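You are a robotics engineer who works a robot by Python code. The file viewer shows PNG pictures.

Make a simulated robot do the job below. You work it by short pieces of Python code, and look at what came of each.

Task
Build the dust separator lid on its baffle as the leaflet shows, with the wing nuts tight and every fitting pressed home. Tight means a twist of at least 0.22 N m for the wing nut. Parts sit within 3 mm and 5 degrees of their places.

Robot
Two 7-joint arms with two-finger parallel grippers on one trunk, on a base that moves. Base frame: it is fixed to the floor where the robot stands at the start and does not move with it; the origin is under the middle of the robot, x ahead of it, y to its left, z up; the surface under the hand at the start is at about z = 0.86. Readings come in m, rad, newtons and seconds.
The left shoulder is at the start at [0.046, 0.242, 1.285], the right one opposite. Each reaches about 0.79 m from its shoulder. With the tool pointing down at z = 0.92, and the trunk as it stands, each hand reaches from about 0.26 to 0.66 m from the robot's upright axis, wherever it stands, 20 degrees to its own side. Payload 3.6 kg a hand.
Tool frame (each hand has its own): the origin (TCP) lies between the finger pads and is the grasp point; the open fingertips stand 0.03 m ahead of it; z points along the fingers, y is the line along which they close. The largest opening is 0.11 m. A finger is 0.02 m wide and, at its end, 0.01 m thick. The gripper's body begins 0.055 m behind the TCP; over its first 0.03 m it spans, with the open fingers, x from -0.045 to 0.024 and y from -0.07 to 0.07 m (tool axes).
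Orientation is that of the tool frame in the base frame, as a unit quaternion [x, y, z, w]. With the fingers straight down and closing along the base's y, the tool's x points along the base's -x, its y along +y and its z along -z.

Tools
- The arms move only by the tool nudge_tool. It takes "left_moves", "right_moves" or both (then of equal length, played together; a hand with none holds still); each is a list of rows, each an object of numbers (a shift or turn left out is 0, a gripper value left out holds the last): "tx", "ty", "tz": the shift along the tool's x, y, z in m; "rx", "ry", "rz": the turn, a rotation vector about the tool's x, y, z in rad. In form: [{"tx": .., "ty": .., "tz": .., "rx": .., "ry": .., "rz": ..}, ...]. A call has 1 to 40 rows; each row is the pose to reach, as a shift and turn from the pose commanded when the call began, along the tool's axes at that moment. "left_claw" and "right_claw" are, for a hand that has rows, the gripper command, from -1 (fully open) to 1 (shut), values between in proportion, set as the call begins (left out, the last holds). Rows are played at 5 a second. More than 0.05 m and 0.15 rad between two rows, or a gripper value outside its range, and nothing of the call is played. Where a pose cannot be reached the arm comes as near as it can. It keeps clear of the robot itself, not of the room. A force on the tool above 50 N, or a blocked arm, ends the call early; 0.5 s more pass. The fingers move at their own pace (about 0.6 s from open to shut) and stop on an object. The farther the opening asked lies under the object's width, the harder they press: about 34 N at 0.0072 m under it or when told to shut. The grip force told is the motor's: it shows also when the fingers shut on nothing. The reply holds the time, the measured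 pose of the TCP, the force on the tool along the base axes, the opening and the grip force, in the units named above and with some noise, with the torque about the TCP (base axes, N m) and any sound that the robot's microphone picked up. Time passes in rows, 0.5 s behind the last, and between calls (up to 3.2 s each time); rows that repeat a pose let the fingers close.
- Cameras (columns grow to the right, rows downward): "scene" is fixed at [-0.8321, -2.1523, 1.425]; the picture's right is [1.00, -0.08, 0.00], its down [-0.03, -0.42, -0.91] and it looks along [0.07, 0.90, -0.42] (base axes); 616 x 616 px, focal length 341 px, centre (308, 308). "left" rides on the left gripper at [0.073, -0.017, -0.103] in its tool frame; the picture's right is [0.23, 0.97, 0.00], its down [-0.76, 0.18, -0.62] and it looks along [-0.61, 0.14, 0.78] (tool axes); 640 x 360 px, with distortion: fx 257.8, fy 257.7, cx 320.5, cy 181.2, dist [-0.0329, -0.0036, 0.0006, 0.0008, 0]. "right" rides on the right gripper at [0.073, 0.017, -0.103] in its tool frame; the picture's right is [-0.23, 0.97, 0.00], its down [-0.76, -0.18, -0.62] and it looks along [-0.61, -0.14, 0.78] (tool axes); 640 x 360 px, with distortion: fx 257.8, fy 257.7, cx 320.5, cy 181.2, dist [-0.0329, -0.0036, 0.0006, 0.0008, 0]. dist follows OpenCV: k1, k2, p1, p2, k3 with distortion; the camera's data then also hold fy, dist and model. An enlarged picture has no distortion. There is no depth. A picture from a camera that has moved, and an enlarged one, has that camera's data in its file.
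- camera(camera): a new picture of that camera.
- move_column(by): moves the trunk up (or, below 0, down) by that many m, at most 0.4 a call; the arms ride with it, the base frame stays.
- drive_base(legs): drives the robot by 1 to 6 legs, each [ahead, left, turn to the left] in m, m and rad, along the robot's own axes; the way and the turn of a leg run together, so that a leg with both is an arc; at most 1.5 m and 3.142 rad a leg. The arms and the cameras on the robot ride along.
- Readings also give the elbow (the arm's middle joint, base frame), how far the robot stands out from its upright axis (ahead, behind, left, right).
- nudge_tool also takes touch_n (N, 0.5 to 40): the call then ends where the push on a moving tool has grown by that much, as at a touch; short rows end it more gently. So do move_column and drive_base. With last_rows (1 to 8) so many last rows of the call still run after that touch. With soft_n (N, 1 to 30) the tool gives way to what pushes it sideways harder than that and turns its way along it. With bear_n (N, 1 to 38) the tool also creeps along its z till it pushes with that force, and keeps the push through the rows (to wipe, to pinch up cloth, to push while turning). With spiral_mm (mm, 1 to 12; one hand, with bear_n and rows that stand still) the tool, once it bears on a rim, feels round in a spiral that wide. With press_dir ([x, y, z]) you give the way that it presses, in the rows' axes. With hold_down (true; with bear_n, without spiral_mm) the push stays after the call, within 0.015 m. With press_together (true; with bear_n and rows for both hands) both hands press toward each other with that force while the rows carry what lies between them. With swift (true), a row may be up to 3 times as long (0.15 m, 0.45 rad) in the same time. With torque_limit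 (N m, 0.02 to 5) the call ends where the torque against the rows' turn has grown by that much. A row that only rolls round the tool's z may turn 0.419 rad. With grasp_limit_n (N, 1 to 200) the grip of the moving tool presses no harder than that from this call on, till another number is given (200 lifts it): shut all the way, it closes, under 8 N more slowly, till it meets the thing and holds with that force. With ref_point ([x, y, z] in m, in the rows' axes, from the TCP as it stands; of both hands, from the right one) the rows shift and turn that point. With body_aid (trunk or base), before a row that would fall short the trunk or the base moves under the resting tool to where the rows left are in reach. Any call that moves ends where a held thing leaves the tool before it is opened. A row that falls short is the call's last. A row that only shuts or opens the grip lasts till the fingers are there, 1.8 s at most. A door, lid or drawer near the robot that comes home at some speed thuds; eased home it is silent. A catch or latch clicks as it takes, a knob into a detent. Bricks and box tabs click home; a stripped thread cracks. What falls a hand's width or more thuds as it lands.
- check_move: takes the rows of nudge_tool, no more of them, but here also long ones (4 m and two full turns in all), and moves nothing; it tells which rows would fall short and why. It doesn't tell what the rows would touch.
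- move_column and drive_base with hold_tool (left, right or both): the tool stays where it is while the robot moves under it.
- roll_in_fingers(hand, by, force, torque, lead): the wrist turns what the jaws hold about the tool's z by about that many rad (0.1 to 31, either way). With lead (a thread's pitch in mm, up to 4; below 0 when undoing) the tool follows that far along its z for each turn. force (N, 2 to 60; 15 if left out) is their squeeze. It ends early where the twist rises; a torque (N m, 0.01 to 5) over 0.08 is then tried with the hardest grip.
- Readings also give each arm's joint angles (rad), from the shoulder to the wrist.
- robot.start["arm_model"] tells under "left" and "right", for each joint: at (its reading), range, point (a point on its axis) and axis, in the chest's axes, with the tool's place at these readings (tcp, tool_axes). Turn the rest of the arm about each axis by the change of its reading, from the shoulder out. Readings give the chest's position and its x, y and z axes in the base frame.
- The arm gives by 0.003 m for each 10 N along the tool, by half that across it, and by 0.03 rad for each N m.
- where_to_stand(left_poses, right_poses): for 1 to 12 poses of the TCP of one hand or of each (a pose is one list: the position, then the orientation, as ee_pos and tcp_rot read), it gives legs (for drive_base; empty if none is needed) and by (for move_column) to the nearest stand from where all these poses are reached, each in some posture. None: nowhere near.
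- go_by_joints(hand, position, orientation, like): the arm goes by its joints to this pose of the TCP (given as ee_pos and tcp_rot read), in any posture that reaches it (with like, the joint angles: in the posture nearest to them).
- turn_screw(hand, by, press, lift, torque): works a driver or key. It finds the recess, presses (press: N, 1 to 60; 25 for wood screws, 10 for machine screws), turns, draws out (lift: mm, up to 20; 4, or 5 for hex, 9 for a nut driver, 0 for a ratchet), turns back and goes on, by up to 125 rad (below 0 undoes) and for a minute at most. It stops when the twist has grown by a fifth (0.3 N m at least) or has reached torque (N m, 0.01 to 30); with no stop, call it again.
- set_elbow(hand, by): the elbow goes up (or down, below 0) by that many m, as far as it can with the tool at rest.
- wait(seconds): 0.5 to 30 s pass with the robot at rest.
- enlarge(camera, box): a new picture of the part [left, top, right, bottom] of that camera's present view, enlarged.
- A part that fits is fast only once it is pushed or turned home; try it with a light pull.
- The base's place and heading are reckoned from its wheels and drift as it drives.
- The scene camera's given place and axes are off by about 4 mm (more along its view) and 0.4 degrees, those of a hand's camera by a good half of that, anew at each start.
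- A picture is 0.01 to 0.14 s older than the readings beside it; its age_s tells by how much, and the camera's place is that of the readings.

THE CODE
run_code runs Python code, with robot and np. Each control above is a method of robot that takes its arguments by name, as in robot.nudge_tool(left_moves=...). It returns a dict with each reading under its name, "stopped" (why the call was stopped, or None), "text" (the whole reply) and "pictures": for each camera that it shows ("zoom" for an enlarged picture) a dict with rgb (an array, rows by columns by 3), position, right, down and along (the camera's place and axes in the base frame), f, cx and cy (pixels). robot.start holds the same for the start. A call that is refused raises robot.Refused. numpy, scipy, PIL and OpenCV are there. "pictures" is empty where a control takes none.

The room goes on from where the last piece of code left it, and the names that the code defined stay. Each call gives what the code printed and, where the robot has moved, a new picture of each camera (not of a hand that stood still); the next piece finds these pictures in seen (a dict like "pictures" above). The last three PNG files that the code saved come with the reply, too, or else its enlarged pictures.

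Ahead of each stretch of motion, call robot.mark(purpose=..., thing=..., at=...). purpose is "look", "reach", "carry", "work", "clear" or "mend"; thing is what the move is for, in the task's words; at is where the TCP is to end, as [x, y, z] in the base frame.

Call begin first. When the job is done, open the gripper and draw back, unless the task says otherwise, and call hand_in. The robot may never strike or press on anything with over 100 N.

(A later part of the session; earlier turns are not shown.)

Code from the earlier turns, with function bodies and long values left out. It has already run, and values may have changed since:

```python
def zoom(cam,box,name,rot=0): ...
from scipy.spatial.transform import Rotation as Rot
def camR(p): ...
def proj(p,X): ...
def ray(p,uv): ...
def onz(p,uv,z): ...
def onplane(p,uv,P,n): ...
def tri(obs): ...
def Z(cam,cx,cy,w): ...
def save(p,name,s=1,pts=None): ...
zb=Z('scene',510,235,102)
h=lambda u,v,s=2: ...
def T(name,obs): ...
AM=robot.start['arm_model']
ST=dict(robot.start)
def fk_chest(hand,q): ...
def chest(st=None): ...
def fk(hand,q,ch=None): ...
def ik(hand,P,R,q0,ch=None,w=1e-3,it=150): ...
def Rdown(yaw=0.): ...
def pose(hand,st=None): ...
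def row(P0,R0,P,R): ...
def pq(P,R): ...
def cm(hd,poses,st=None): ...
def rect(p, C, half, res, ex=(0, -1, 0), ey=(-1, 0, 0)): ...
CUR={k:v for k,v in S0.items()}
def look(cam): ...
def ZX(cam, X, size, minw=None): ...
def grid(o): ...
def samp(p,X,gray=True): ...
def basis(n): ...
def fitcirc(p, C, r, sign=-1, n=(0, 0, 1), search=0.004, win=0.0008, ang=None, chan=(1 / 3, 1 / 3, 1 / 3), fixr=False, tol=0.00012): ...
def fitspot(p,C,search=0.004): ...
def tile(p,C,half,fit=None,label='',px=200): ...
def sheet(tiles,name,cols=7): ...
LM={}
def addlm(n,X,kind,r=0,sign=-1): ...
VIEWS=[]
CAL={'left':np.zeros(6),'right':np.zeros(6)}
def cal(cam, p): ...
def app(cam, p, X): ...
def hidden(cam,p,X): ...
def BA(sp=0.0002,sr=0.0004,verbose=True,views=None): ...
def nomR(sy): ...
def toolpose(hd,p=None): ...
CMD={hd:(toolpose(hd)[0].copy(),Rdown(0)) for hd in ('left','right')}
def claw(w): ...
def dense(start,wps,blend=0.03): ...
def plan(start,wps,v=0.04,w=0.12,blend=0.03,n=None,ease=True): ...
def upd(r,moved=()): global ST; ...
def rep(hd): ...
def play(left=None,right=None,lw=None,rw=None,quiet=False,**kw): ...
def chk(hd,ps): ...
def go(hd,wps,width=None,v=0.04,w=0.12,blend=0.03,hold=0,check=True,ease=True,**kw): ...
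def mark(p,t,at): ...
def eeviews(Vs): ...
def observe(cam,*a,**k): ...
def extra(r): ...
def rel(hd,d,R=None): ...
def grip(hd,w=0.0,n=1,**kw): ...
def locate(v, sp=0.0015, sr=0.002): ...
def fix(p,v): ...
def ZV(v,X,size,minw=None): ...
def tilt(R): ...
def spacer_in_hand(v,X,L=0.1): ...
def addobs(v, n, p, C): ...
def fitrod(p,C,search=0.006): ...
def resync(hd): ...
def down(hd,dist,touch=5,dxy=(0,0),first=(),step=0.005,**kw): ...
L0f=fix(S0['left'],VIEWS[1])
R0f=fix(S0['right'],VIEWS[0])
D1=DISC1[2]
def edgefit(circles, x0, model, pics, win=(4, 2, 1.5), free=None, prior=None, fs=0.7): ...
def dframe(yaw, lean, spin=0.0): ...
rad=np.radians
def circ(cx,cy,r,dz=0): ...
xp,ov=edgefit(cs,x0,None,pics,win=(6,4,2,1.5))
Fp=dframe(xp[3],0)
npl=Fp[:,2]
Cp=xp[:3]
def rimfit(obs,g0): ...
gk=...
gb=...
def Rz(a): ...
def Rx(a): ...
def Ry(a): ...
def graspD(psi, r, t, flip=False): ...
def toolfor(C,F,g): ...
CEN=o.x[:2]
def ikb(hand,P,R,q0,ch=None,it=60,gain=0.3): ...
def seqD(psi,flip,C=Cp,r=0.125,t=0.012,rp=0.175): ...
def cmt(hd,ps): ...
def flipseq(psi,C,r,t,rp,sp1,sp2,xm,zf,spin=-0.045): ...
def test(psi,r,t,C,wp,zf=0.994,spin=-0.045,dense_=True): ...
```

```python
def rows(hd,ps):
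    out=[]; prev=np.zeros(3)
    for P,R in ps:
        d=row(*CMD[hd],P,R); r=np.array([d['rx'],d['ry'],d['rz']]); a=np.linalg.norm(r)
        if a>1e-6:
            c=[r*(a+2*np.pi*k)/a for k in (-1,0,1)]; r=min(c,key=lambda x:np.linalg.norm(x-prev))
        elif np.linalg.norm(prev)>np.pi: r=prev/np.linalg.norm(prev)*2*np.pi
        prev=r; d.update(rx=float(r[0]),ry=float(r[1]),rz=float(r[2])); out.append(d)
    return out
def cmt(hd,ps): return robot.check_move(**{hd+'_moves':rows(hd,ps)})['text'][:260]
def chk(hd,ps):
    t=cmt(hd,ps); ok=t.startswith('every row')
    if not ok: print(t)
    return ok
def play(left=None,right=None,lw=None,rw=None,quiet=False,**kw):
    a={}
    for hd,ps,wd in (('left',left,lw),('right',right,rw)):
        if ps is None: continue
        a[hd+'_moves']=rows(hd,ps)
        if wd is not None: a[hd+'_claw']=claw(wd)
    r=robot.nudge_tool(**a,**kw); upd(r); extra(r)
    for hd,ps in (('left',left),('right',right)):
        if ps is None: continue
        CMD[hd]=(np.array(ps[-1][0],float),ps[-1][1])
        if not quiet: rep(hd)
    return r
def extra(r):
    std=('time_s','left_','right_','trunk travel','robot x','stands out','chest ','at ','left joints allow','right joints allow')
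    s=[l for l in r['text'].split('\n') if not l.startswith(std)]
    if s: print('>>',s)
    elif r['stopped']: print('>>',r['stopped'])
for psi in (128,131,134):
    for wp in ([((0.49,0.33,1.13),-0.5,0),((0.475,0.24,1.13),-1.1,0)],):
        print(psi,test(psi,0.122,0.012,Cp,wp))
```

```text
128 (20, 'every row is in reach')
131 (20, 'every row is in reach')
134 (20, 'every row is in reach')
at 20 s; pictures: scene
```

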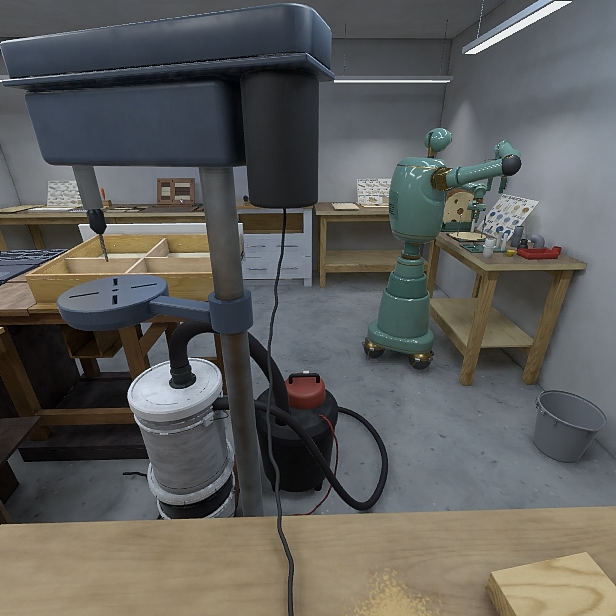

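```python
lf1=onz(L0f,h(474,311),0.864); lf2=T('fa',[(L0f,h(521,360)),(D1,(152.5,38))]); lf3=onz(R0f,(557,137),0.864)
lfe=Rz(xp[3])@np.array([0,1.,0])
up=lf2-lf1; up-=lfe*np.dot(up,lfe); up/=np.linalg.norm(up); lfn=np.cross(up,lfe); print(lf1,lf3,up,np.degrees(np.arcsin(up[2])))
print('top corner',onplane(zb,h(727,158,1.5),lf1,lfn),onplane(zb,h(401,91,1.5),lf1,lfn),onplane(zb,h(436,513,1.5),lf1,lfn))
def sd_cyl(X,C,n,r,hh):
    d=X-C; a=d@n; rr=np.linalg.norm(d-a[:,None]*n,axis=1); q=np.stack([rr-r,np.abs(a)-hh],1)
    return np.minimum(q.max(1),0)+np.linalg.norm(np.maximum(q,0),axis=1)
def sd_box(X,C,F,hw):
    q=np.abs((X-C)@F)-np.array(hw); return np.minimum(q.max(1),0)+np.linalg.norm(np.maximum(q,0),axis=1)
ez=np.array([0,0,1.])
Ck=Cp-npl*gk[0]+[0,0,0.15-xp[5]]; Cb=Cp-npl*gb[0]+[0,0,0.15-xp[5]]
OB={'ply':('c',Cp-npl*0.006,npl,0.137,0.006),'cork':('c',Ck-npl*0.0025,npl,0.15,0.003),'blue':('c',Cb-npl*0.006,npl,0.15,0.006),
    'bench':('b',np.array([0.55,0.08,0.81]),Rz(xp[3]),(0.275,0.53,0.051)),
    'rack':('b',np.array([0.487,0.445,0.895]),Rz(xp[3]),(0.105,0.082,0.035)),
    'leaflet':('b',lf1+up*0.17+lfe*0.21,np.array([up,lfe,lfn]).T,(0.17,0.21,0.003)),
    'baffle':('c',np.r_[CEN,0.872],ez,0.125,0.011)}
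for n in 'ABC': OB['rod'+n]=('c',np.r_[LM[n]['X'][:2],0.956],ez,0.0045,0.075)
for n in ('S2','S3'): OB[n]=('c',LM[n]['X']-[0,0,0.05],ez,0.0105,0.05)
OB['white']=('c',np.array([0.347,-0.312,0.905]),ez,0.032,0.045); OB['grey']=('c',np.array([0.642,-0.09,0.925]),ez,0.034,0.065); OB['black']=('c',np.array([0.62,-0.198,0.895]),ez,0.03,0.036)
OB['tray']=('b',np.array([0.64,-0.327,0.877]),np.eye(3),(0.1,0.06,0.017))
def sd(X,o): return sd_cyl(X,*o[1:]) if o[0]=='c' else sd_box(X,*o[1:])
def handpts(hd,w):
    P=[];L=[]
    for s in (-1,1):
        for x in (-0.01,0,0.01):
            for z in np.arange(-0.055,0.0301,0.0085):
                for t in (0,0.01 if z>0.001 else 0.016): P.append((x,s*(w/2+t),z,0));L.append('finger')
    for x in np.linspace(-0.045,0.024,5):
        for y in np.linspace(-0.07,0.07,11):
            for z in (-0.055,-0.082,-0.11): P.append((x,y,z,0));L.append('body')
    P+=[(0.082,0.017 if hd=='right' else -0.017,-0.11,0.025),(0,0,-0.125,0.045),(0,0,-0.19,0.057)];L+=['camera','flange','wrist']
    return np.array(P),L
def clear(hd,ps,w,skip=(),held=None,top=4,lim=0.04):
    H,L=handpts(hd,w)
    if held is not None: H=np.vstack([H,np.c_[held,np.zeros(len(held))]]); L=L+['held']*len(held)
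    L=np.array(L); best={}
    for i,(P,R) in enumerate(ps):
        X=np.array(P)+H[:,:3]@R.T
        for n,o in OB.items():
            if n in skip: continue
            d=sd(X,o)-H[:,3]
            for part in set(L[d<lim]):
                m=d[L==part].min()
                if m<best.get((n,part),(9,))[0]: best[(n,part)]=(m,i)
    print('clearance',[(k[0],str(k[1]),round(float(v[0])*1000),v[1]) for k,v in sorted(best.items(),key=lambda a:a[1][0])[:top]])
gP=graspD(rad(135),0.125,0.012,True); gPp=graspD(rad(135),0.175,0.012,True); pre=toolfor(Cp,Fp,gPp)
wL=[rel('left',(0,0,0.1)),((0.46,0.29,1.19),Rdown(1.7)),(pre[0]+[0.012,-0.01,0.035],pre[1]),pre]
ps=plan(CMD['left'],wL,blend=0.04); print(len(ps),chk('left',ps)); clear('left',ps,0.04)
print(test(135,0.125,0.012,Cp,[((0.49,0.33,1.13),-0.5,0),((0.475,0.24,1.13),-1.1,0)]))
```

```text
fa [0.6662 0.0676 0.9127] [0.9895 0.9895]
[0.6501 0.0081 0.864 ] [0.6473 0.2383 0.864 ] [ 0.2705 -0.0112  0.9627] 74.29200778141471
top corner [ 0.7204 -0.1337  1.1347] [0.7358 0.255  1.1321] [ 0.6507 -0.0316  0.8721]
left hand would fall short: row 26, 27 (row 26: joint 4 at its end (1 is at the shoulder); short by 0.008 m and 0.017 rad; the last pose is in reach with the trunk moved by 0.05 m; with body_aid the robot looks for a place from which the rows are in reach)
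27 False
clearance [('rodC', 'finger', 15, 0), ('ply', 'finger', 15, 20), ('rodC', 'body', 23, 0), ('cork', 'finger', 23, 26)]
(20, 'left hand would fall short: row 4 (row 4: joint 4 at its end (1 is at the shoulder); short by 0.008 m and 0.0 rad; another posture of the arm reaches the last pose; with body_aid the robot looks for a place from which the rows are in reach)')
at 20 s; pictures: scene
```

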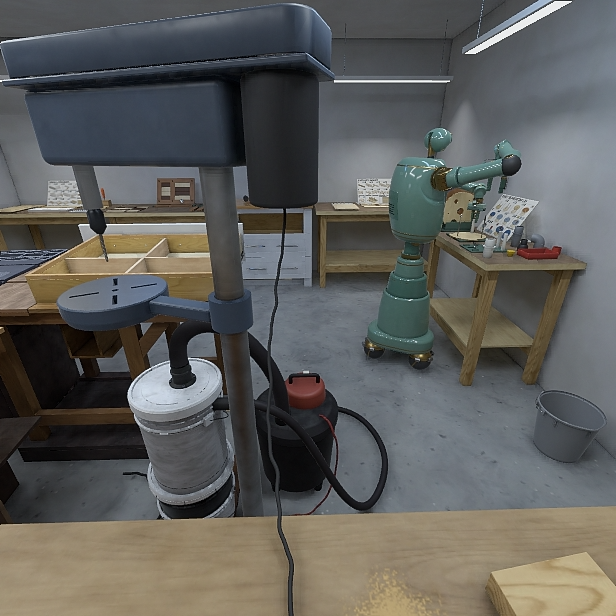

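```python
G=toolfor(Cp,Fp,gP); preP=(G[0]+[-0.008,0,0.068],G[1])
wL=[rel('left',(0,0,0.1)),((0.46,0.29,1.19),Rdown(1.7)),(preP[0]+[0.01,-0.012,0.03],G[1]),preP]
ps=plan(CMD['left'],wL,blend=0.04,w=0.135); ok=chk('left',ps+[G]); clear('left',ps,0.04)
if ok:
    mark('clear','spacer',CMD['left'][0]+[0,0,0.1])
    play(left=[CMD['left']]+ps[:4],lw=0.04,quiet=True) if False else None
    grip('left',0.04,quiet=True)
    mark('reach','plywood disc',G[0])
    play(left=ps)
    OB['spC']=('c',np.r_[LM['C']['X'][:2],0.932],ez,0.0105,0.05)
    v=observe('left',name='a.png',search=0.005,skip=('P4',))
```

```text
clearance [('rodC', 'finger', 15, 0), ('ply', 'finger', 20, 24), ('rodC', 'body', 23, 0), ('cork', 'finger', 24, 24)]
left pos [0.3902 0.3902 1.1687] err mm [ 1.7 -1.1  1.4] mrad [ 1.8  2.3 -3.8] | ee-cam [ 0.7 -0.8 -1.8] | F [0.6, -0.2, 0.0] M [0.03, 0.01, 0.0] w 0.0398 g 0.0 q [ 1.49  1.77 -1.34  2.45 -2.33  1.15  0.47]
view 9 left ['W1', 'W2', 'W3', 'S2', 'S3', 'N1', 'N2', 'N3', 'A', 'B', 'C', 'P1', 'P2', 'P3', 'P5', 'P6', 'P7', 'P8']
at 26 s; pictures: scene, left, a.png
```

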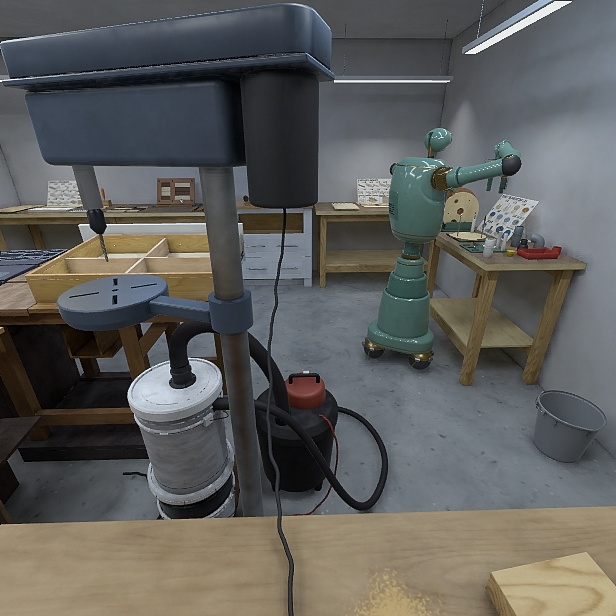

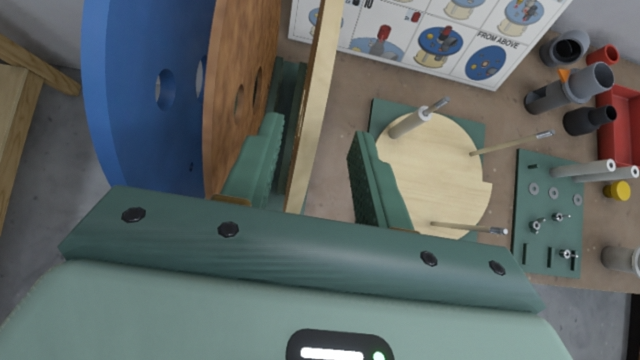

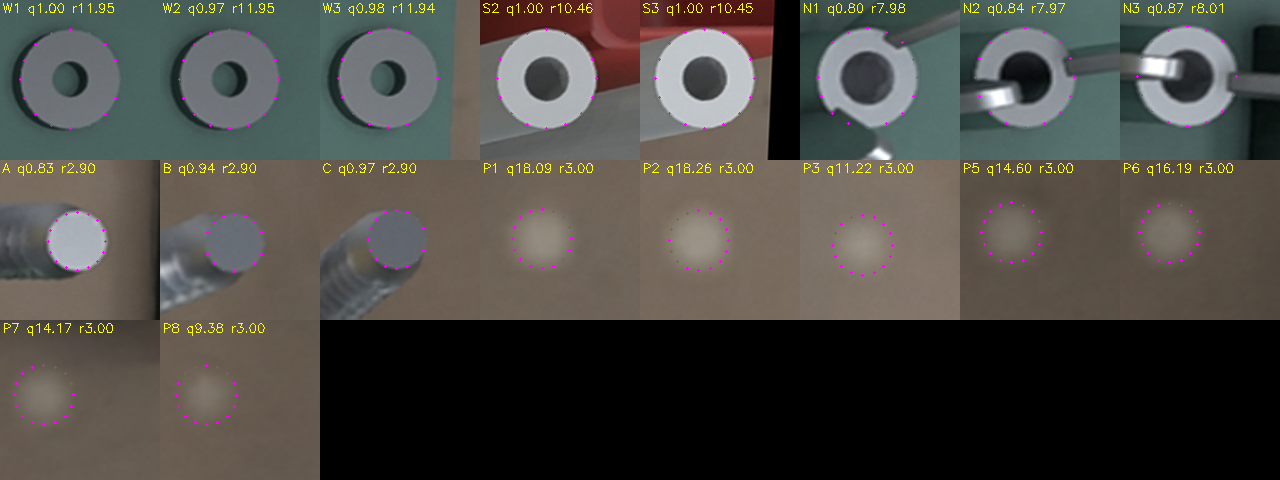

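```python
BA(sp=0.0012,sr=0.0018)
for vv in VIEWS: locate(vv)
V9=VIEWS[9]
FIT9=[fix(Z('left',580,80,120),V9),fix(Z('left',460,45,160),V9),fix(Z('left',200,100,240),V9),fix(Z('left',600,230,110),V9),fix(CUR['left'],V9)]
save(FIT9[0],'b.png',2); save(FIT9[1],'c.png',2)
S2=LM['S2']['X']
mark('reach','spacer',S2+[0,0,0.004])
tgt=np.array([S2[0],S2[1],1.03])
go('right',[(tgt+[-0.015,-0.01,0.08],Rdown(-0.4)),(tgt,Rdown(-0.5))],width=0.045,blend=0.06,hold=2)
v=observe('right',name='a.png',search=0.005); BA(sp=0.0012,sr=0.0018,verbose=False); locate(v)
print(CAL['right']*1000,v['tP'],tilt(v['tR']),(LM['S2']['X']-v['tP'])*1000)
```

```text
cost 8.936051783936994
L [ 1.5844  2.0204 -0.9096 -0.2009  1.6996  1.0912] [0.8682 0.8952 1.6867 1.0429 1.2783 1.8747]
R [-1.2334 -0.5775  2.1829  3.2791  2.0782  0.1731] [1.5757 1.4347 1.7501 1.9905 2.0427 2.1675]
left rms 0.09 {} [-0.13 -0.41 -0.31 -0.35  0.12  0.31]
left rms 0.03 {} [ 0.21 -0.24 -0.05  0.01 -0.03  0.05]
left rms 0.02 {} [-0.37  0.34  0.19 -0.35 -0.35 -0.06]
left rms 0.05 {} [ 0.82  0.54  0.03 -0.45  0.66  0.3 ]
left rms 0.01 {} [ 0.23 -0.15 -0.08  0.09  0.15 -0.  ]
left rms 0.07 {} [-0.13 -0.22  0.52  0.17  0.87  0.87]
W1 [ 0.4596 -0.083   0.8711] [1.12 1.1  2.22]
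W2 [ 0.4573 -0.1326  0.8711] [1.17 1.23 2.22]
W3 [ 0.4509 -0.1962  0.8712] [1.23 1.41 2.23]
S2 [ 0.4993 -0.1324  0.9692] [1.21 1.24 2.02]
S3 [ 0.4969 -0.1925  0.9692] [1.27 1.4  2.03]
N1 [ 0.3879 -0.0818  0.8791] [1.05 1.08 2.2 ]
N2 [ 0.4096 -0.1378  0.8792] [1.12 1.24 2.2 ]
N3 [ 0.3391 -0.1586  0.8792] [1.11 1.29 2.2 ]
A [0.3693 0.1423 1.0316] [0.88 0.69 1.93]
B [0.5033 0.0729 1.0316] [1.07 0.81 1.92]
C [0.5163 0.2276 1.0317] [1.07 0.69 1.93]
P1 [0.4035 0.0071 0.8612] [1.   0.89 2.25]
right pos [ 0.4984 -0.1339  1.0306] err mm [-0.8 -1.5  0.6] mrad [-3.6 -0.  -3.7] | ee-cam [-0.6  1.  -0.5] | F [-0.1, 0.1, -0.1] M [-0.02, 0.02, 0.0] w 0.0455 g 0.0 q [ 1.51  0.51 -1.57  1.56 -2.26  1.82 -2.15]
view 10 right ['W2', 'W3', 'S2', 'P4', 'P5', 'P6', 'P7', 'P8']
[-1.0037 -0.4802  2.6991  3.0528  3.0709  0.0848] [ 0.4988 -0.1343  1.0301] [-3.5 -0.7] [  0.31     2.3418 -60.3274]
at 28 s; pictures: scene, right, b.png, c.png, a.png
```

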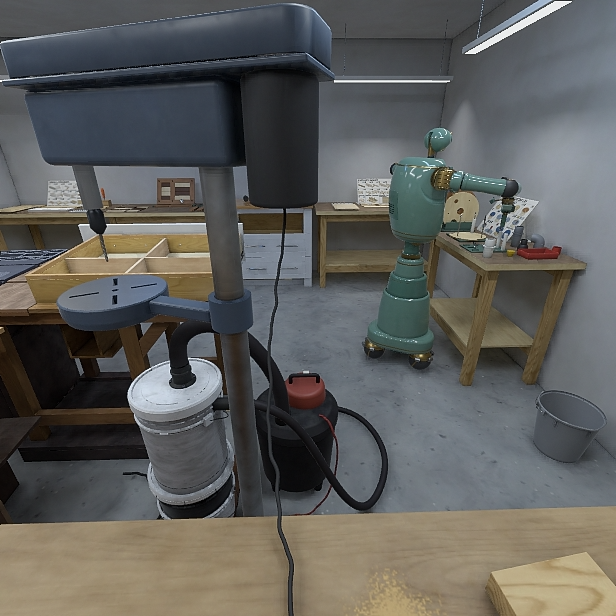

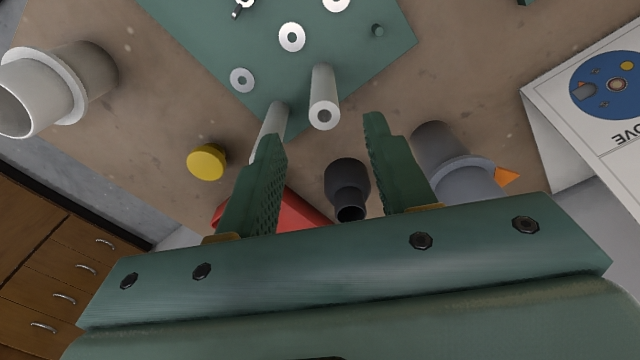

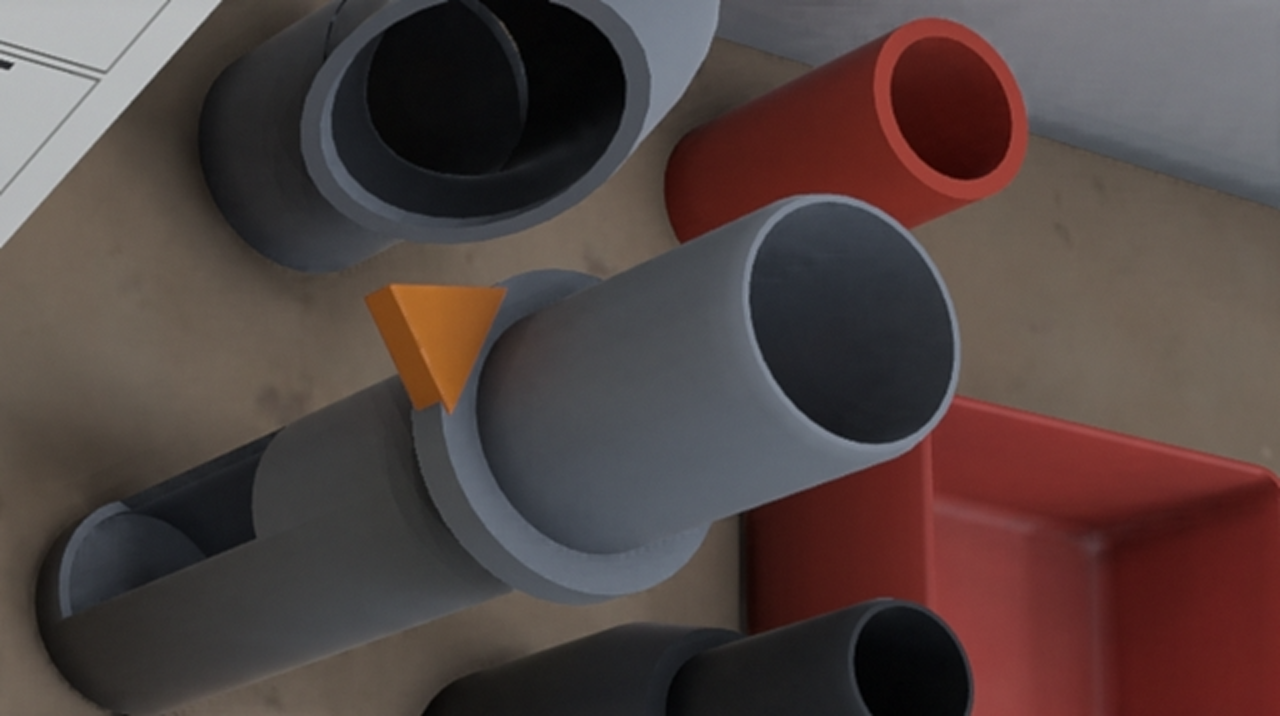

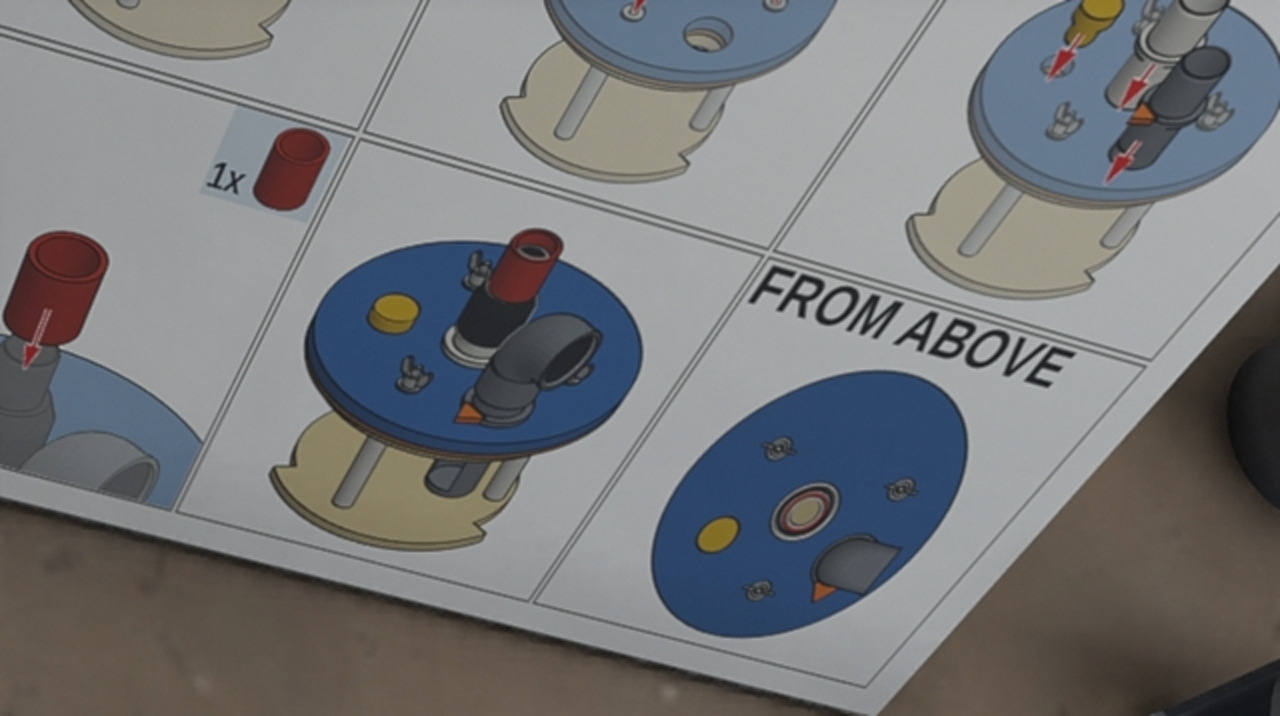

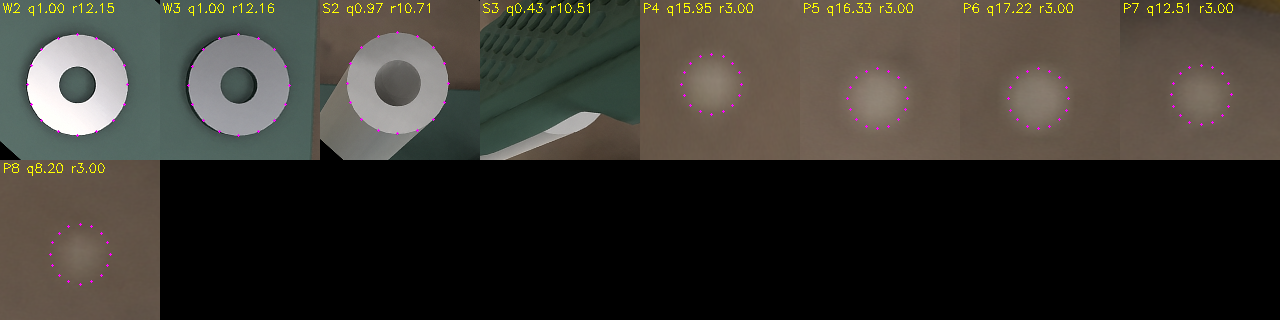

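```python
FIT10=[fix(Z('right',400,170,240),v),fix(Z('right',590,85,110),v),fix(Z('right',70,90,160),v),fix(CUR['right'],v)]
go('right',[rel('right',(0.0001,0.0015,-0.0558))],v=0.02,quiet=True)
grip('right',0.0)
LM['S2']['on']=False; OB.pop('S2')
v=observe('right',name='a.png',search=0.004); BA(sp=0.0012,sr=0.0018,verbose=False); locate(v)
print(v['tP'],tilt(v['tR']),v['d']*1000)
ht,hb=spacer_in_hand(v,LM['S3']['X'])
```

```text
right pos [ 0.4969 -0.1292  0.9742] err mm [-2.5  1.7  0. ] mrad [-3.3 -1.  -1.1] | ee-cam [-0.1  0.3  1.9] | F [1.8, 0.0, 0.9] M [-0.03, -0.06, 0.0] w 0.0185 g 33.8 q [ 1.4   0.48 -1.6   1.5  -2.3   1.71 -2.12]
view 11 right ['W1', 'W2', 'W3', 'N2', 'P4', 'P5', 'P6', 'P7', 'P8']
[ 0.4973 -0.1303  0.9746] [-3.9 -1.3] [-0.465   0.9542  0.3744 -0.6751 -0.7747  0.6148]
top [-1.907   1.1878  4.8131] 0.010474895577552597 0.6111111111111112 bottom [ -1.921    0.5096 104.8159] 0.86
at 30 s; pictures: scene, right, a.png, b.png
```

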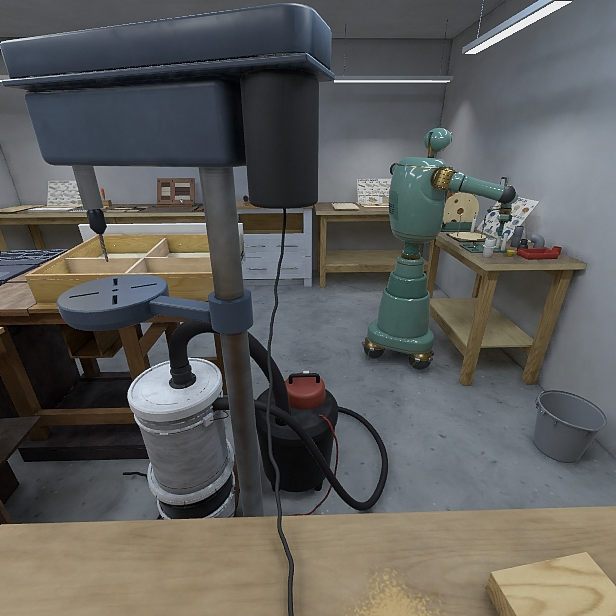

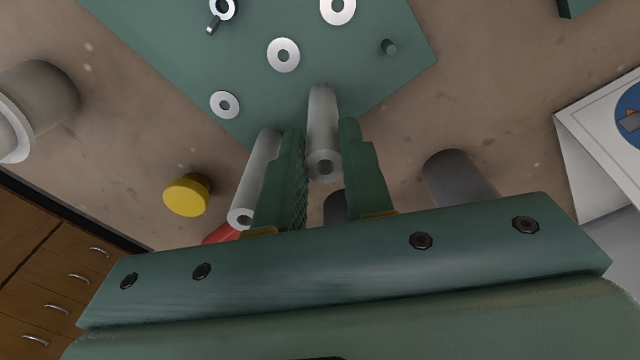

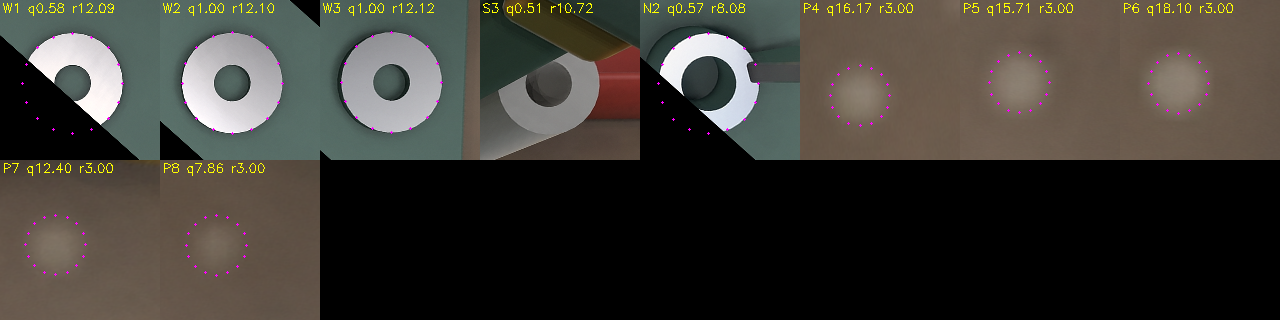

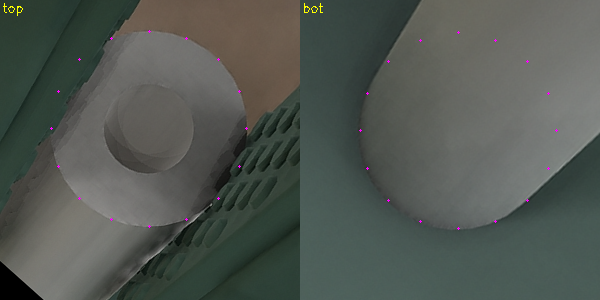

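```python
def hover_spacer(rod,yaw,via):
    X=LM[rod]['X']; R=Rdown(yaw); tg=X+[0,0,0.012]-R@hb
    P0,R0=CMD['right']
    w=[(P0+[0,0,0.06],R0),(np.r_[via,1.16],Rdown((yaw-0.5)/2)),(np.r_[tg[:2],1.16],R),(tg,R)]
    ps=plan(CMD['right'],w,blend=0.04); ps+=[ps[-1]]
    held=np.array([hb+[0.0105*np.cos(a),0.0105*np.sin(a),0] for a in np.linspace(0,6.28,12)])
    clear('right',ps,0.02,held=held,skip=('bench',))
    if chk('right',ps):
        mark('carry','spacer',np.r_[tg[:2],0.987]); play(right=ps)
def spacer_err(rod):
    vr=locate(observe('right',name=None,search=0.004,skip=(rod,'P4'))); vl=locate(observe('left',name=None,search=0.003,skip=('P4',)))
    bot=vr['tP']+vr['tR']@hb; obs=[]; tiles=[]
    for vv in (vr,vl):
        p=ZV(vv,bot,0.04); a0=np.arctan2(*(vv['cp']-bot)[[1,0]])
        f=fitcirc(p,bot,0.0105,0,search=0.003,ang=a0+np.linspace(-1.3,1.3,50),fixr=True)
        tiles.append(tile(p,bot,0.02,f,'q%.2f'%f['q'],300)); obs.append((p,proj(p,f['C'])[0])); print(vv['cam'],(LM[rod]['X']-f['C'])*1000,vv['d']*1000)
    sheet(tiles,'a.png'); X,res=tri(obs); e=LM[rod]['X']-X; print('tri',e*1000,res*1000,'tilt',tilt(vr['tR']))
    return e
hover_spacer('B',-0.2,(0.5,-0.06))
e=spacer_err('B')
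```

```text
clearance [('rodB', 'held', 14, 10), ('S3', 'finger', 29, 0)]
right pos [0.4979 0.0736 1.1496] err mm [-3.3  0.4  0.7] mrad [ 2.1  1.  -0. ] | ee-cam [-1.1  0.6  1.3] | F [1.0, -0.5, -0.2] M [0.01, 0.02, 0.0] w 0.0185 g 33.8 q [ 1.76 -0.12 -1.56  1.02 -2.13  2.   -2.46]
view 12 right ['W1', 'W2', 'W3', 'S3', 'N1', 'N2', 'N3', 'C', 'P2', 'P5', 'P6', 'P7', 'P8']
view 13 left ['W1', 'W2', 'W3', 'S3', 'N1', 'N2', 'N3', 'A', 'B', 'C', 'P1', 'P2', 'P3', 'P5', 'P6', 'P7', 'P8']
right [  3.3067  -0.7765 -12.2044] [-0.059  -0.1193  0.5856 -0.0492  0.1132 -0.2797]
left [  3.2182  -0.8655 -12.2044] [-0.0412 -0.4912  0.6179 -0.1057  0.2786  0.7411]
tri [  3.2296  -0.7708 -12.1248] [0.0485 0.0485] tilt [2. 1.]
at 33 s; pictures: scene, right, a.png
```

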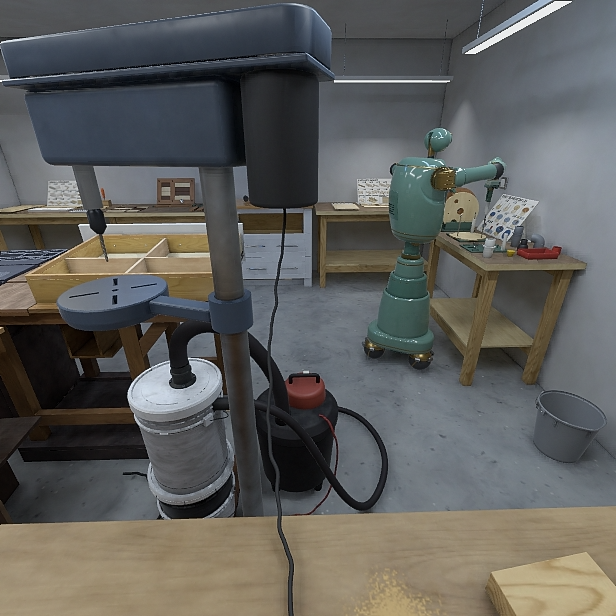

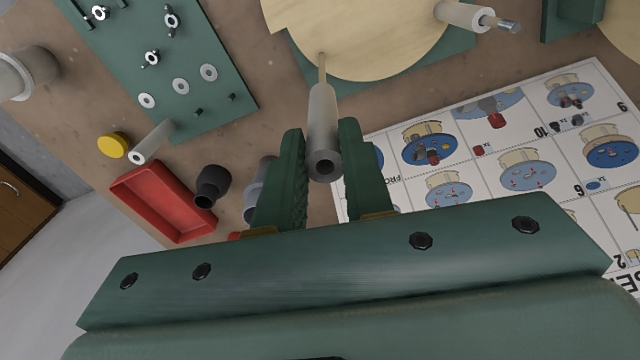

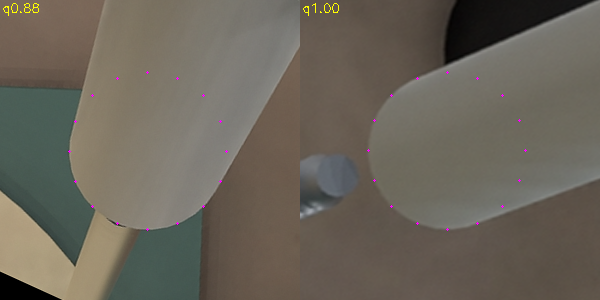

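```python
go('right',[rel('right',(e[0]*0.85,e[1]*0.85,-0.007))],v=0.004,hold=1)
e=spacer_err('B') if True else None
```

```text
right pos [0.5022 0.0719 1.1426] err mm [-1.7 -0.5  0.7] mrad [ 2.7  0.7 -1.1] | ee-cam [-1.7  0.6 -0.9] | F [0.4, 0.1, -1.7] M [0.0, -0.03, -0.02] w 0.0185 g 33.8 q [ 1.75 -0.12 -1.57  1.   -2.13  1.98 -2.47]
view 14 right ['W1', 'W2', 'W3', 'S3', 'N1', 'N2', 'N3', 'C', 'P2', 'P5', 'P6', 'P7', 'P8']
view 15 left ['W1', 'W2', 'W3', 'S3', 'N1', 'N2', 'N3', 'A', 'C', 'P1', 'P2', 'P3', 'P5', 'P6', 'P7', 'P8']
right [-0.5096  0.4449 -4.9285] [ 0.15   -0.6387  0.4694  0.5411 -0.3011 -1.3023]
left [-0.5407  0.2875 -4.9285] [ 0.2294 -0.6582 -0.2708 -1.7175 -2.0994 -0.2486]
tri [-0.5836  0.461  -4.7907] [0.0271 0.0271] tilt [1.9 1.7]
at 34 s; pictures: scene, right, a.png
```

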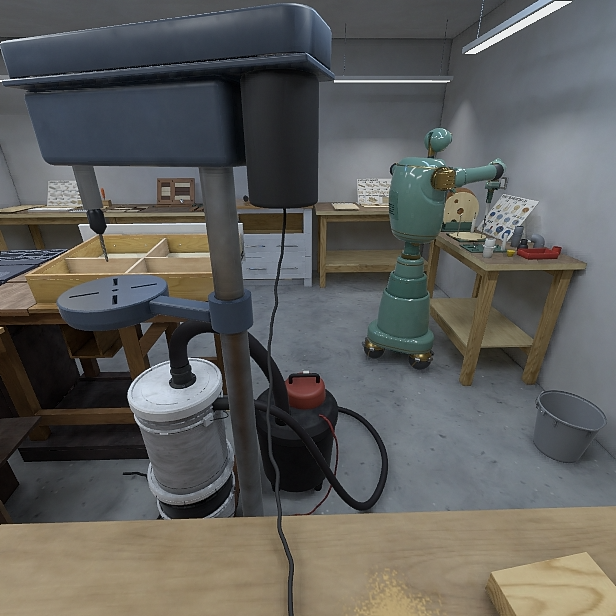

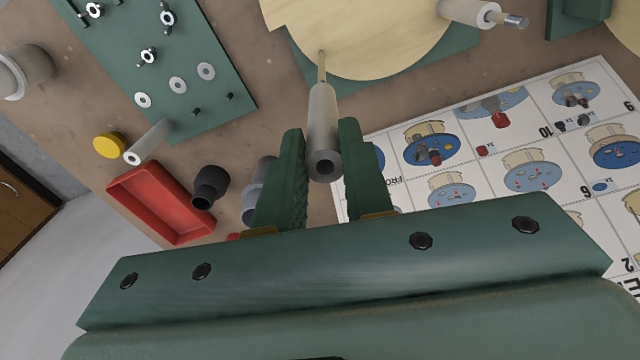

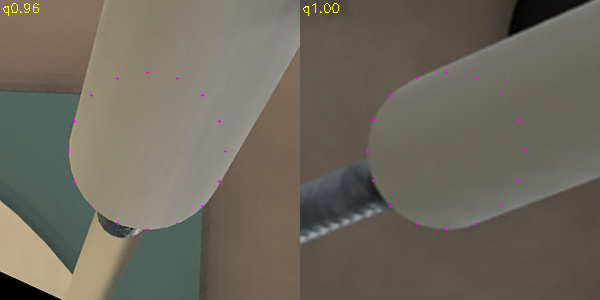

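```python
r=down('right',0.160,touch=8,dxy=(-0.0004,0.0002),first=(0.001,0.003,0.005,0.008,0.012),step=0.005)
```

```text
>> ["stopped in row 10 (right hand): the force on the tool changed by as much as was asked; the commanded pose now lies on the row's line, as far along as the tool got"]
right pos [0.5017 0.0725 1.1167] err mm [-1.8 -0.2 -0.3] mrad [ 1.1  0.2 -2.6] | ee-cam [ 0.1 -0.7  0.6] | F [-0.4, -1.1, 1.4] M [-0.03, 0.01, -0.05] w 0.0185 g 34.3 q [ 1.7  -0.12 -1.58  1.01 -2.14  1.93 -2.44]
at 37 s; pictures: scene, right
```

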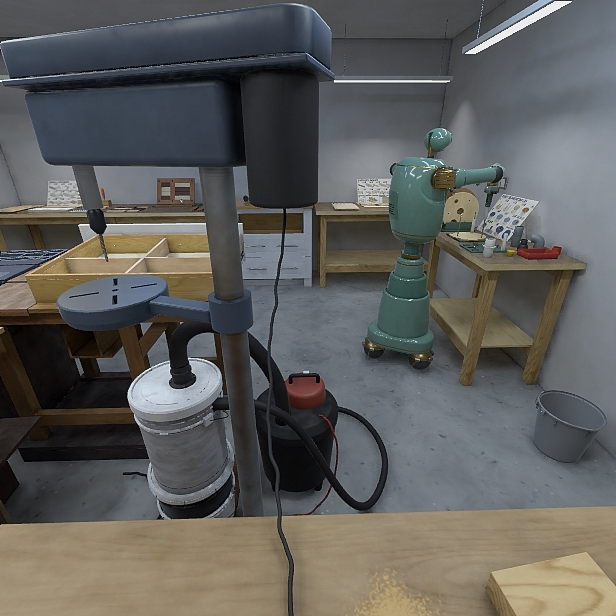

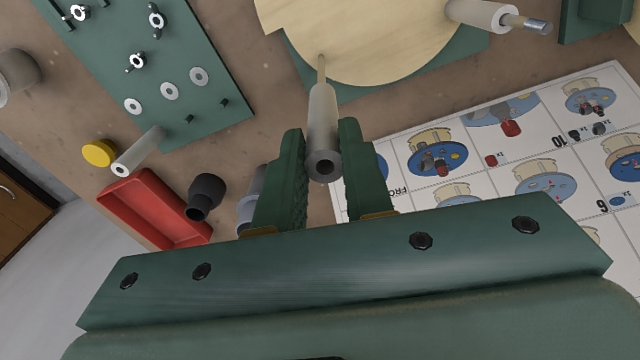

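```python
e=spacer_err('B')
vl=VIEWS[-1]; save(ZV(vl,LM['B']['X']-[0,0,0.022],0.03),'b.png',1.5); save(ZV(vl,LM['A']['X']-[0,0,0.015],0.03),'c.png',1.5)
```

```text
view 16 right ['W1', 'W2', 'W3', 'S3', 'N1', 'N2', 'N3', 'C', 'P2', 'P5', 'P6', 'P7', 'P8']
view 17 left ['W1', 'W2', 'W3', 'S3', 'N1', 'N2', 'N3', 'A', 'C', 'P1', 'P2', 'P3', 'P5', 'P6', 'P7', 'P8']
right [-0.8011 -0.0421 20.289 ] [ 0.2924  0.2995  0.3202  0.6165  0.9296 -1.6942]
left [-0.8787 -0.1289 20.289 ] [ 0.2433 -0.5931 -0.1879 -1.566  -2.1235 -0.3644]
tri [-0.875  -0.0337 20.3773] [0.0425 0.0425] tilt [1.  0.9]
at 37 s; pictures: a.png, b.png, c.png
```

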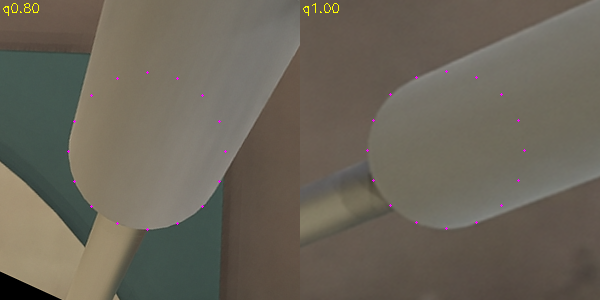

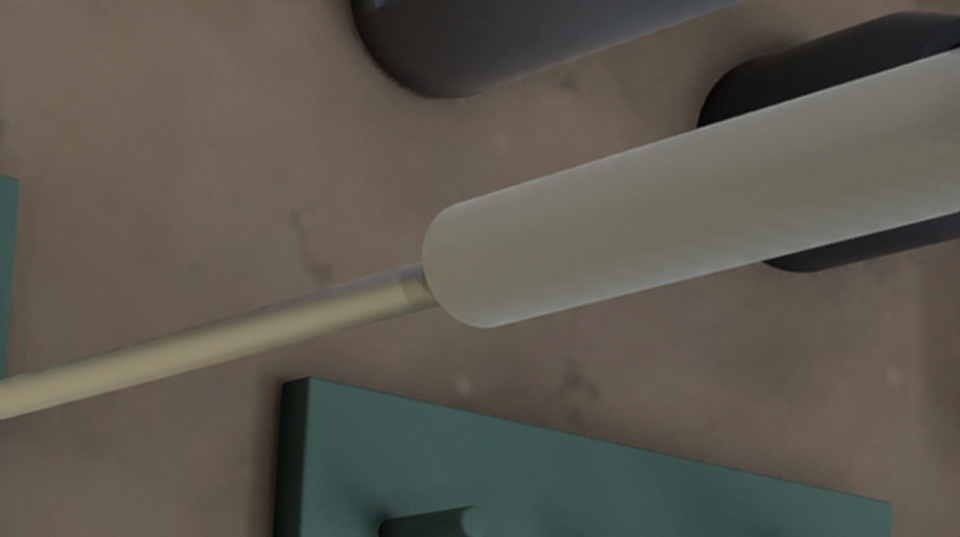

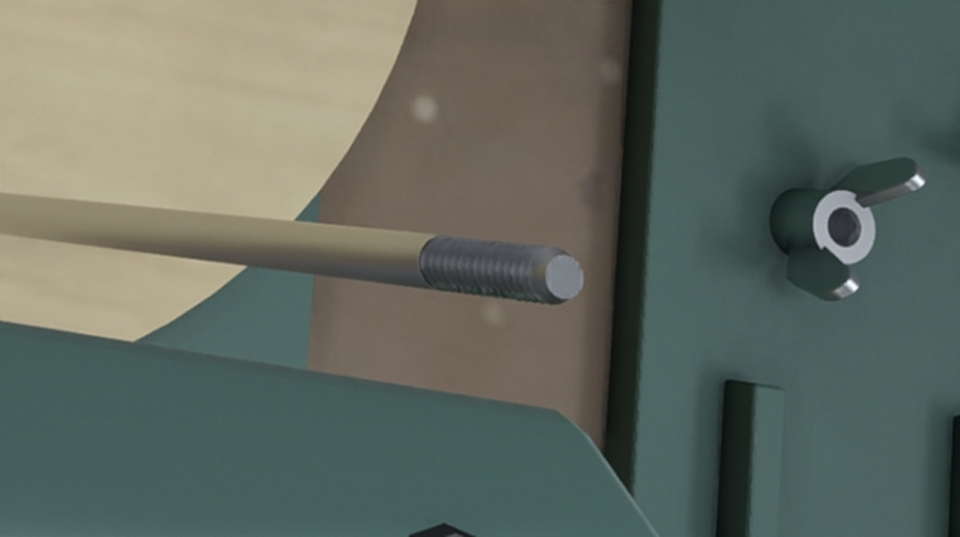

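```python
r=down('right',0.137,touch=8,dxy=(-0.0008,0.0),first=(0.0,0.001,0.003,0.006),step=0.005)
```

```text
>> ["stopped in row 5 (right hand): the force on the tool changed by as much as was asked; the commanded pose now lies on the row's line, as far along as the tool got"]
right pos [0.5011 0.0733 1.1166] err mm [-1.5  0.6 -0.1] mrad [-0.3  1.2 -0.6] | ee-cam [-1.3  0.9  0.3] | F [1.2, -1.3, 1.3] M [-0.06, -0.05, 0.03] w 0.0185 g 34.0 q [ 1.71 -0.12 -1.58  1.02 -2.13  1.93 -2.43]
at 39 s; pictures: scene
```

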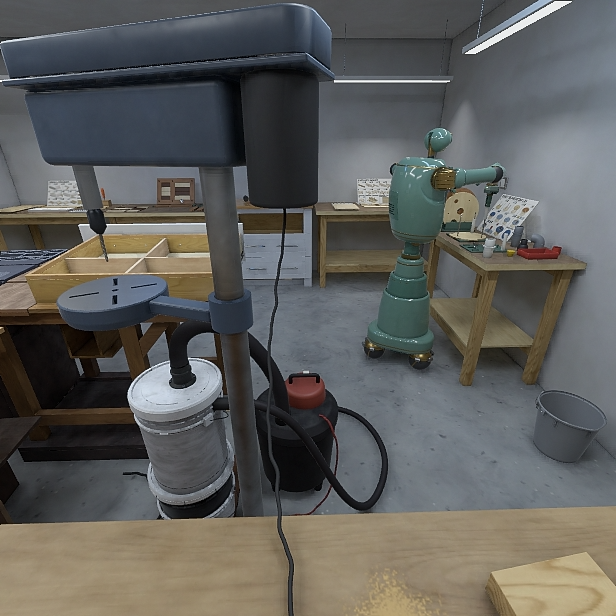

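```python
e=spacer_err('B')
mark('mend','spacer',CMD['right'][0]+[0,0,0.002])
play(right=[rel('right',(0,0,0.002)),rel('right',(e[0]*0.5,e[1]*0.5,0.002))])
e=spacer_err('B')
```

```text
view 18 right ['W1', 'W2', 'W3', 'S3', 'N1', 'N2', 'N3', 'C', 'P2', 'P5', 'P6', 'P7', 'P8']
view 19 left ['W1', 'W2', 'W3', 'S3', 'N1', 'N2', 'N3', 'A', 'C', 'P1', 'P2', 'P3', 'P5', 'P6', 'P7', 'P8']
right [ 0.3604 -0.6756 20.2928] [ 0.0548 -0.2029 -0.0377 -0.1358  0.1547  0.1034]
left [ 0.2451 -0.7325 20.2928] [ 0.164  -0.7735 -0.1486 -1.7172 -2.0908 -0.3096]
tri [ 0.2788 -0.672  20.3548] [0.0582 0.0582] tilt [-0.1  1. ]
right pos [0.4998 0.0726 1.1184] err mm [-3.   0.2 -0.4] mrad [ 1.2  1.5 -1. ] | ee-cam [0.3 0.5 0. ] | F [0.6, -0.3, -0.1] M [0.03, -0.03, -0.02] w 0.0185 g 34.4 q [ 1.71 -0.12 -1.58  1.02 -2.13  1.93 -2.43]
view 20 right ['W1', 'W2', 'W3', 'S3', 'N1', 'N2', 'N3', 'C', 'P2', 'P5', 'P6', 'P7', 'P8']
view 21 left ['W1', 'W2', 'W3', 'S3', 'N1', 'N2', 'N3', 'A', 'C', 'P1', 'P2', 'P3', 'P5', 'P6', 'P7', 'P8']
right [ 0.563  -0.2782 18.7292] [ 0.5039  0.5482  0.7525  0.1876  1.1064 -0.5526]
left [ 0.5336 -0.4063 18.7292] [ 0.2721 -0.6637 -0.2455 -1.6785 -2.1147 -0.261 ]
tri [ 0.4982 -0.2628 18.854 ] [0.0223 0.0223] tilt [1.7 1.4]
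at 39 s; pictures: scene, a.png
```

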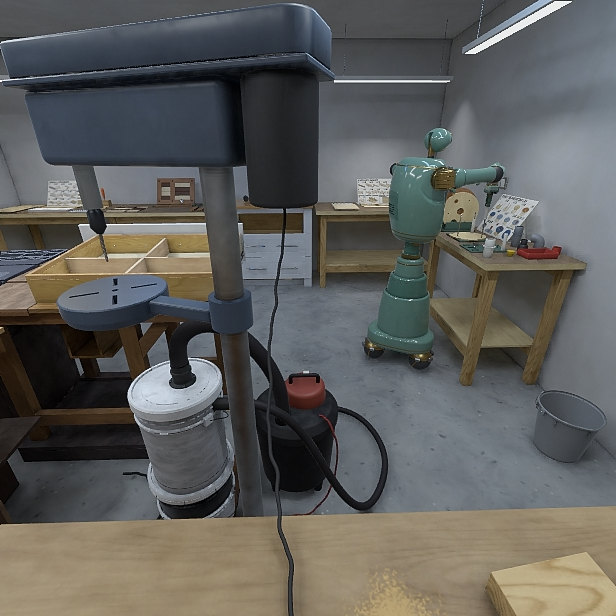

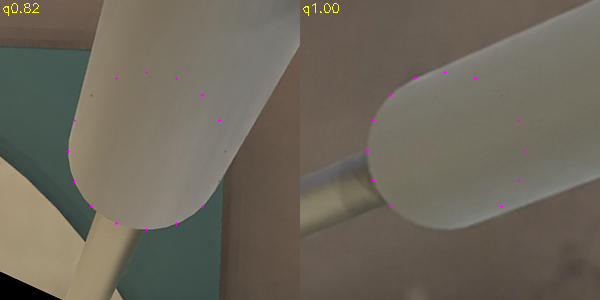

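```python
def sync(hd,rot=False):
    P,R=toolpose(hd,look(hd)); Pe,Re=pose(hd)
    if rot: R=R@Rot.from_rotvec(0.5*Rot.from_matrix(R.T@Re).as_rotvec()).as_matrix()
    CMD[hd]=((P+Pe)/2,R if rot else CMD[hd][1])
def feel(hd,bear=6,mm=2,n=3,**kw):
    r=play(**{hd:[CMD[hd]]*n},bear_n=bear,spiral_mm=mm,quiet=True,**kw); P0=CMD[hd][0]; sync(hd); print('moved',((CMD[hd][0]-P0)*1000).round(1),'t',ST['time_s']); rep(hd); return r
mark('carry','spacer',np.r_[CMD['right'][0][:2],0.987])
r=feel('right',6,2)
```

```text
>> ['the right tool went since the first touch: [0.0011, -0.0011, -0.079]']
moved [ -1.9  -0.9 -80.5] t 49.5
right pos [0.5005 0.071  1.0387] err mm [-0.4 -0.5  0.4] mrad [ 1.5  4.3 -0.5] | ee-cam [ 0.9  1.  -0.9] | F [-1.0, 0.6, 0.0] M [-0.02, 0.0, 0.02] w 0.0185 g 33.6 q [ 1.56 -0.12 -1.64  1.   -2.16  1.78 -2.37]
at 50 s; pictures: scene, right
```

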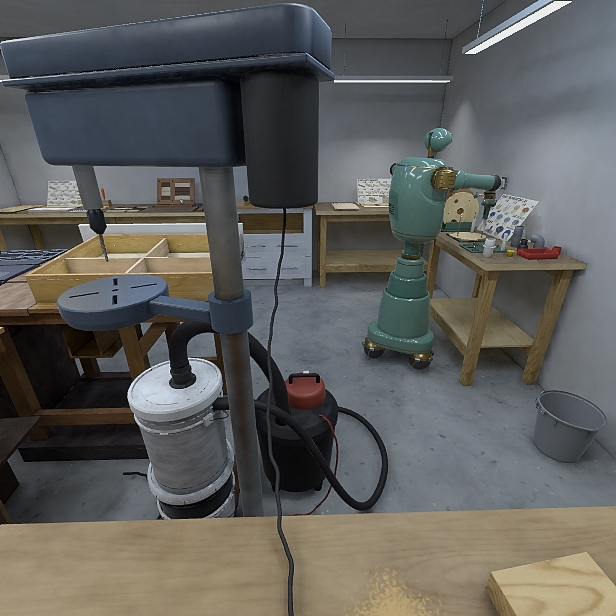

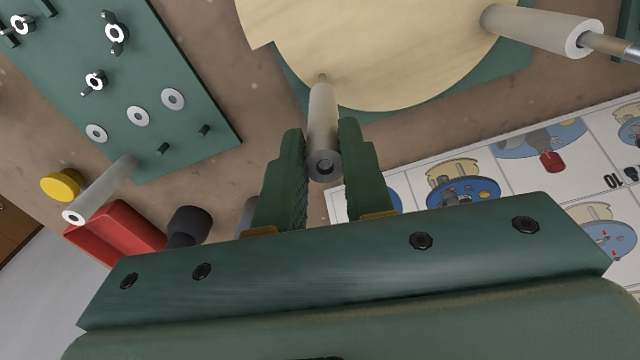

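```python
r=down('right',0.056,touch=6,dxy=(0.0002,0.0008),first=(0.002,),step=0.005)
if abs(CMD['right'][0][2]-0.987)<0.002:
    mark('clear','spacer',CMD['right'][0]+[0,0,0.09])
    grip('right',0.045,quiet=True)
    OB['spB']=('c',np.r_[LM['B']['X'][:2],0.932],ez,0.0105,0.05)
    S3=LM['S3']['X']; tgt=np.array([S3[0],S3[1],1.025])
    w=[rel('right',(0,0,0.105)),(tgt+[0,0.02,0.065],Rdown(-0.45)),(tgt,Rdown(-0.5))]
    ps=plan(CMD['right'],w,blend=0.025); ps+=[ps[-1]]; clear('right',ps,0.045)
    mark('reach','spacer',S3+[0,0,0.004])
    play(right=ps)
    v=locate(observe('right',name='a.png',search=0.004)); print(v['tP'],tilt(v['tR']),(LM['S3']['X']-v['tP'])*1000)
```

```text
>> ["stopped in row 12 (right hand): the force on the tool changed by as much as was asked; the commanded pose now lies on the row's line, as far along as the tool got"]
right pos [0.5    0.0712 0.9872] err mm [-1.1 -1.1 -0.5] mrad [ 4.1  3.5 -2. ] | ee-cam [0.5 1.3 1. ] | F [0.2, 0.1, 0.8] M [-0.05, -0.09, 0.02] w 0.0185 g 33.5 q [ 1.47 -0.14 -1.67  0.95 -2.18  1.69 -2.35]
clearance [('spB', 'finger', 11, 0), ('rodB', 'finger', 17, 0), ('rodB', 'body', 23, 0), ('S3', 'finger', 28, 12)]
right pos [ 0.497  -0.1922  1.025 ] err mm [ 0.1 -0.5  0. ] mrad [7.2 3.8 4.8] | ee-cam [ 0.4  0.3 -1. ] | F [-0.1, 0.3, -0.6] M [0.01, 0.02, 0.02] w 0.0451 g 0.1 q [ 1.55  0.66 -1.65  1.61 -2.17  1.73 -2.22]
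view 22 right ['W3', 'S3', 'P4', 'P6', 'P7', 'P8']
[ 0.497  -0.1924  1.024 ] [7.7 4.1] [ -0.0686   0.6516 -54.2497]
at 56 s; pictures: scene, right, a.png
```

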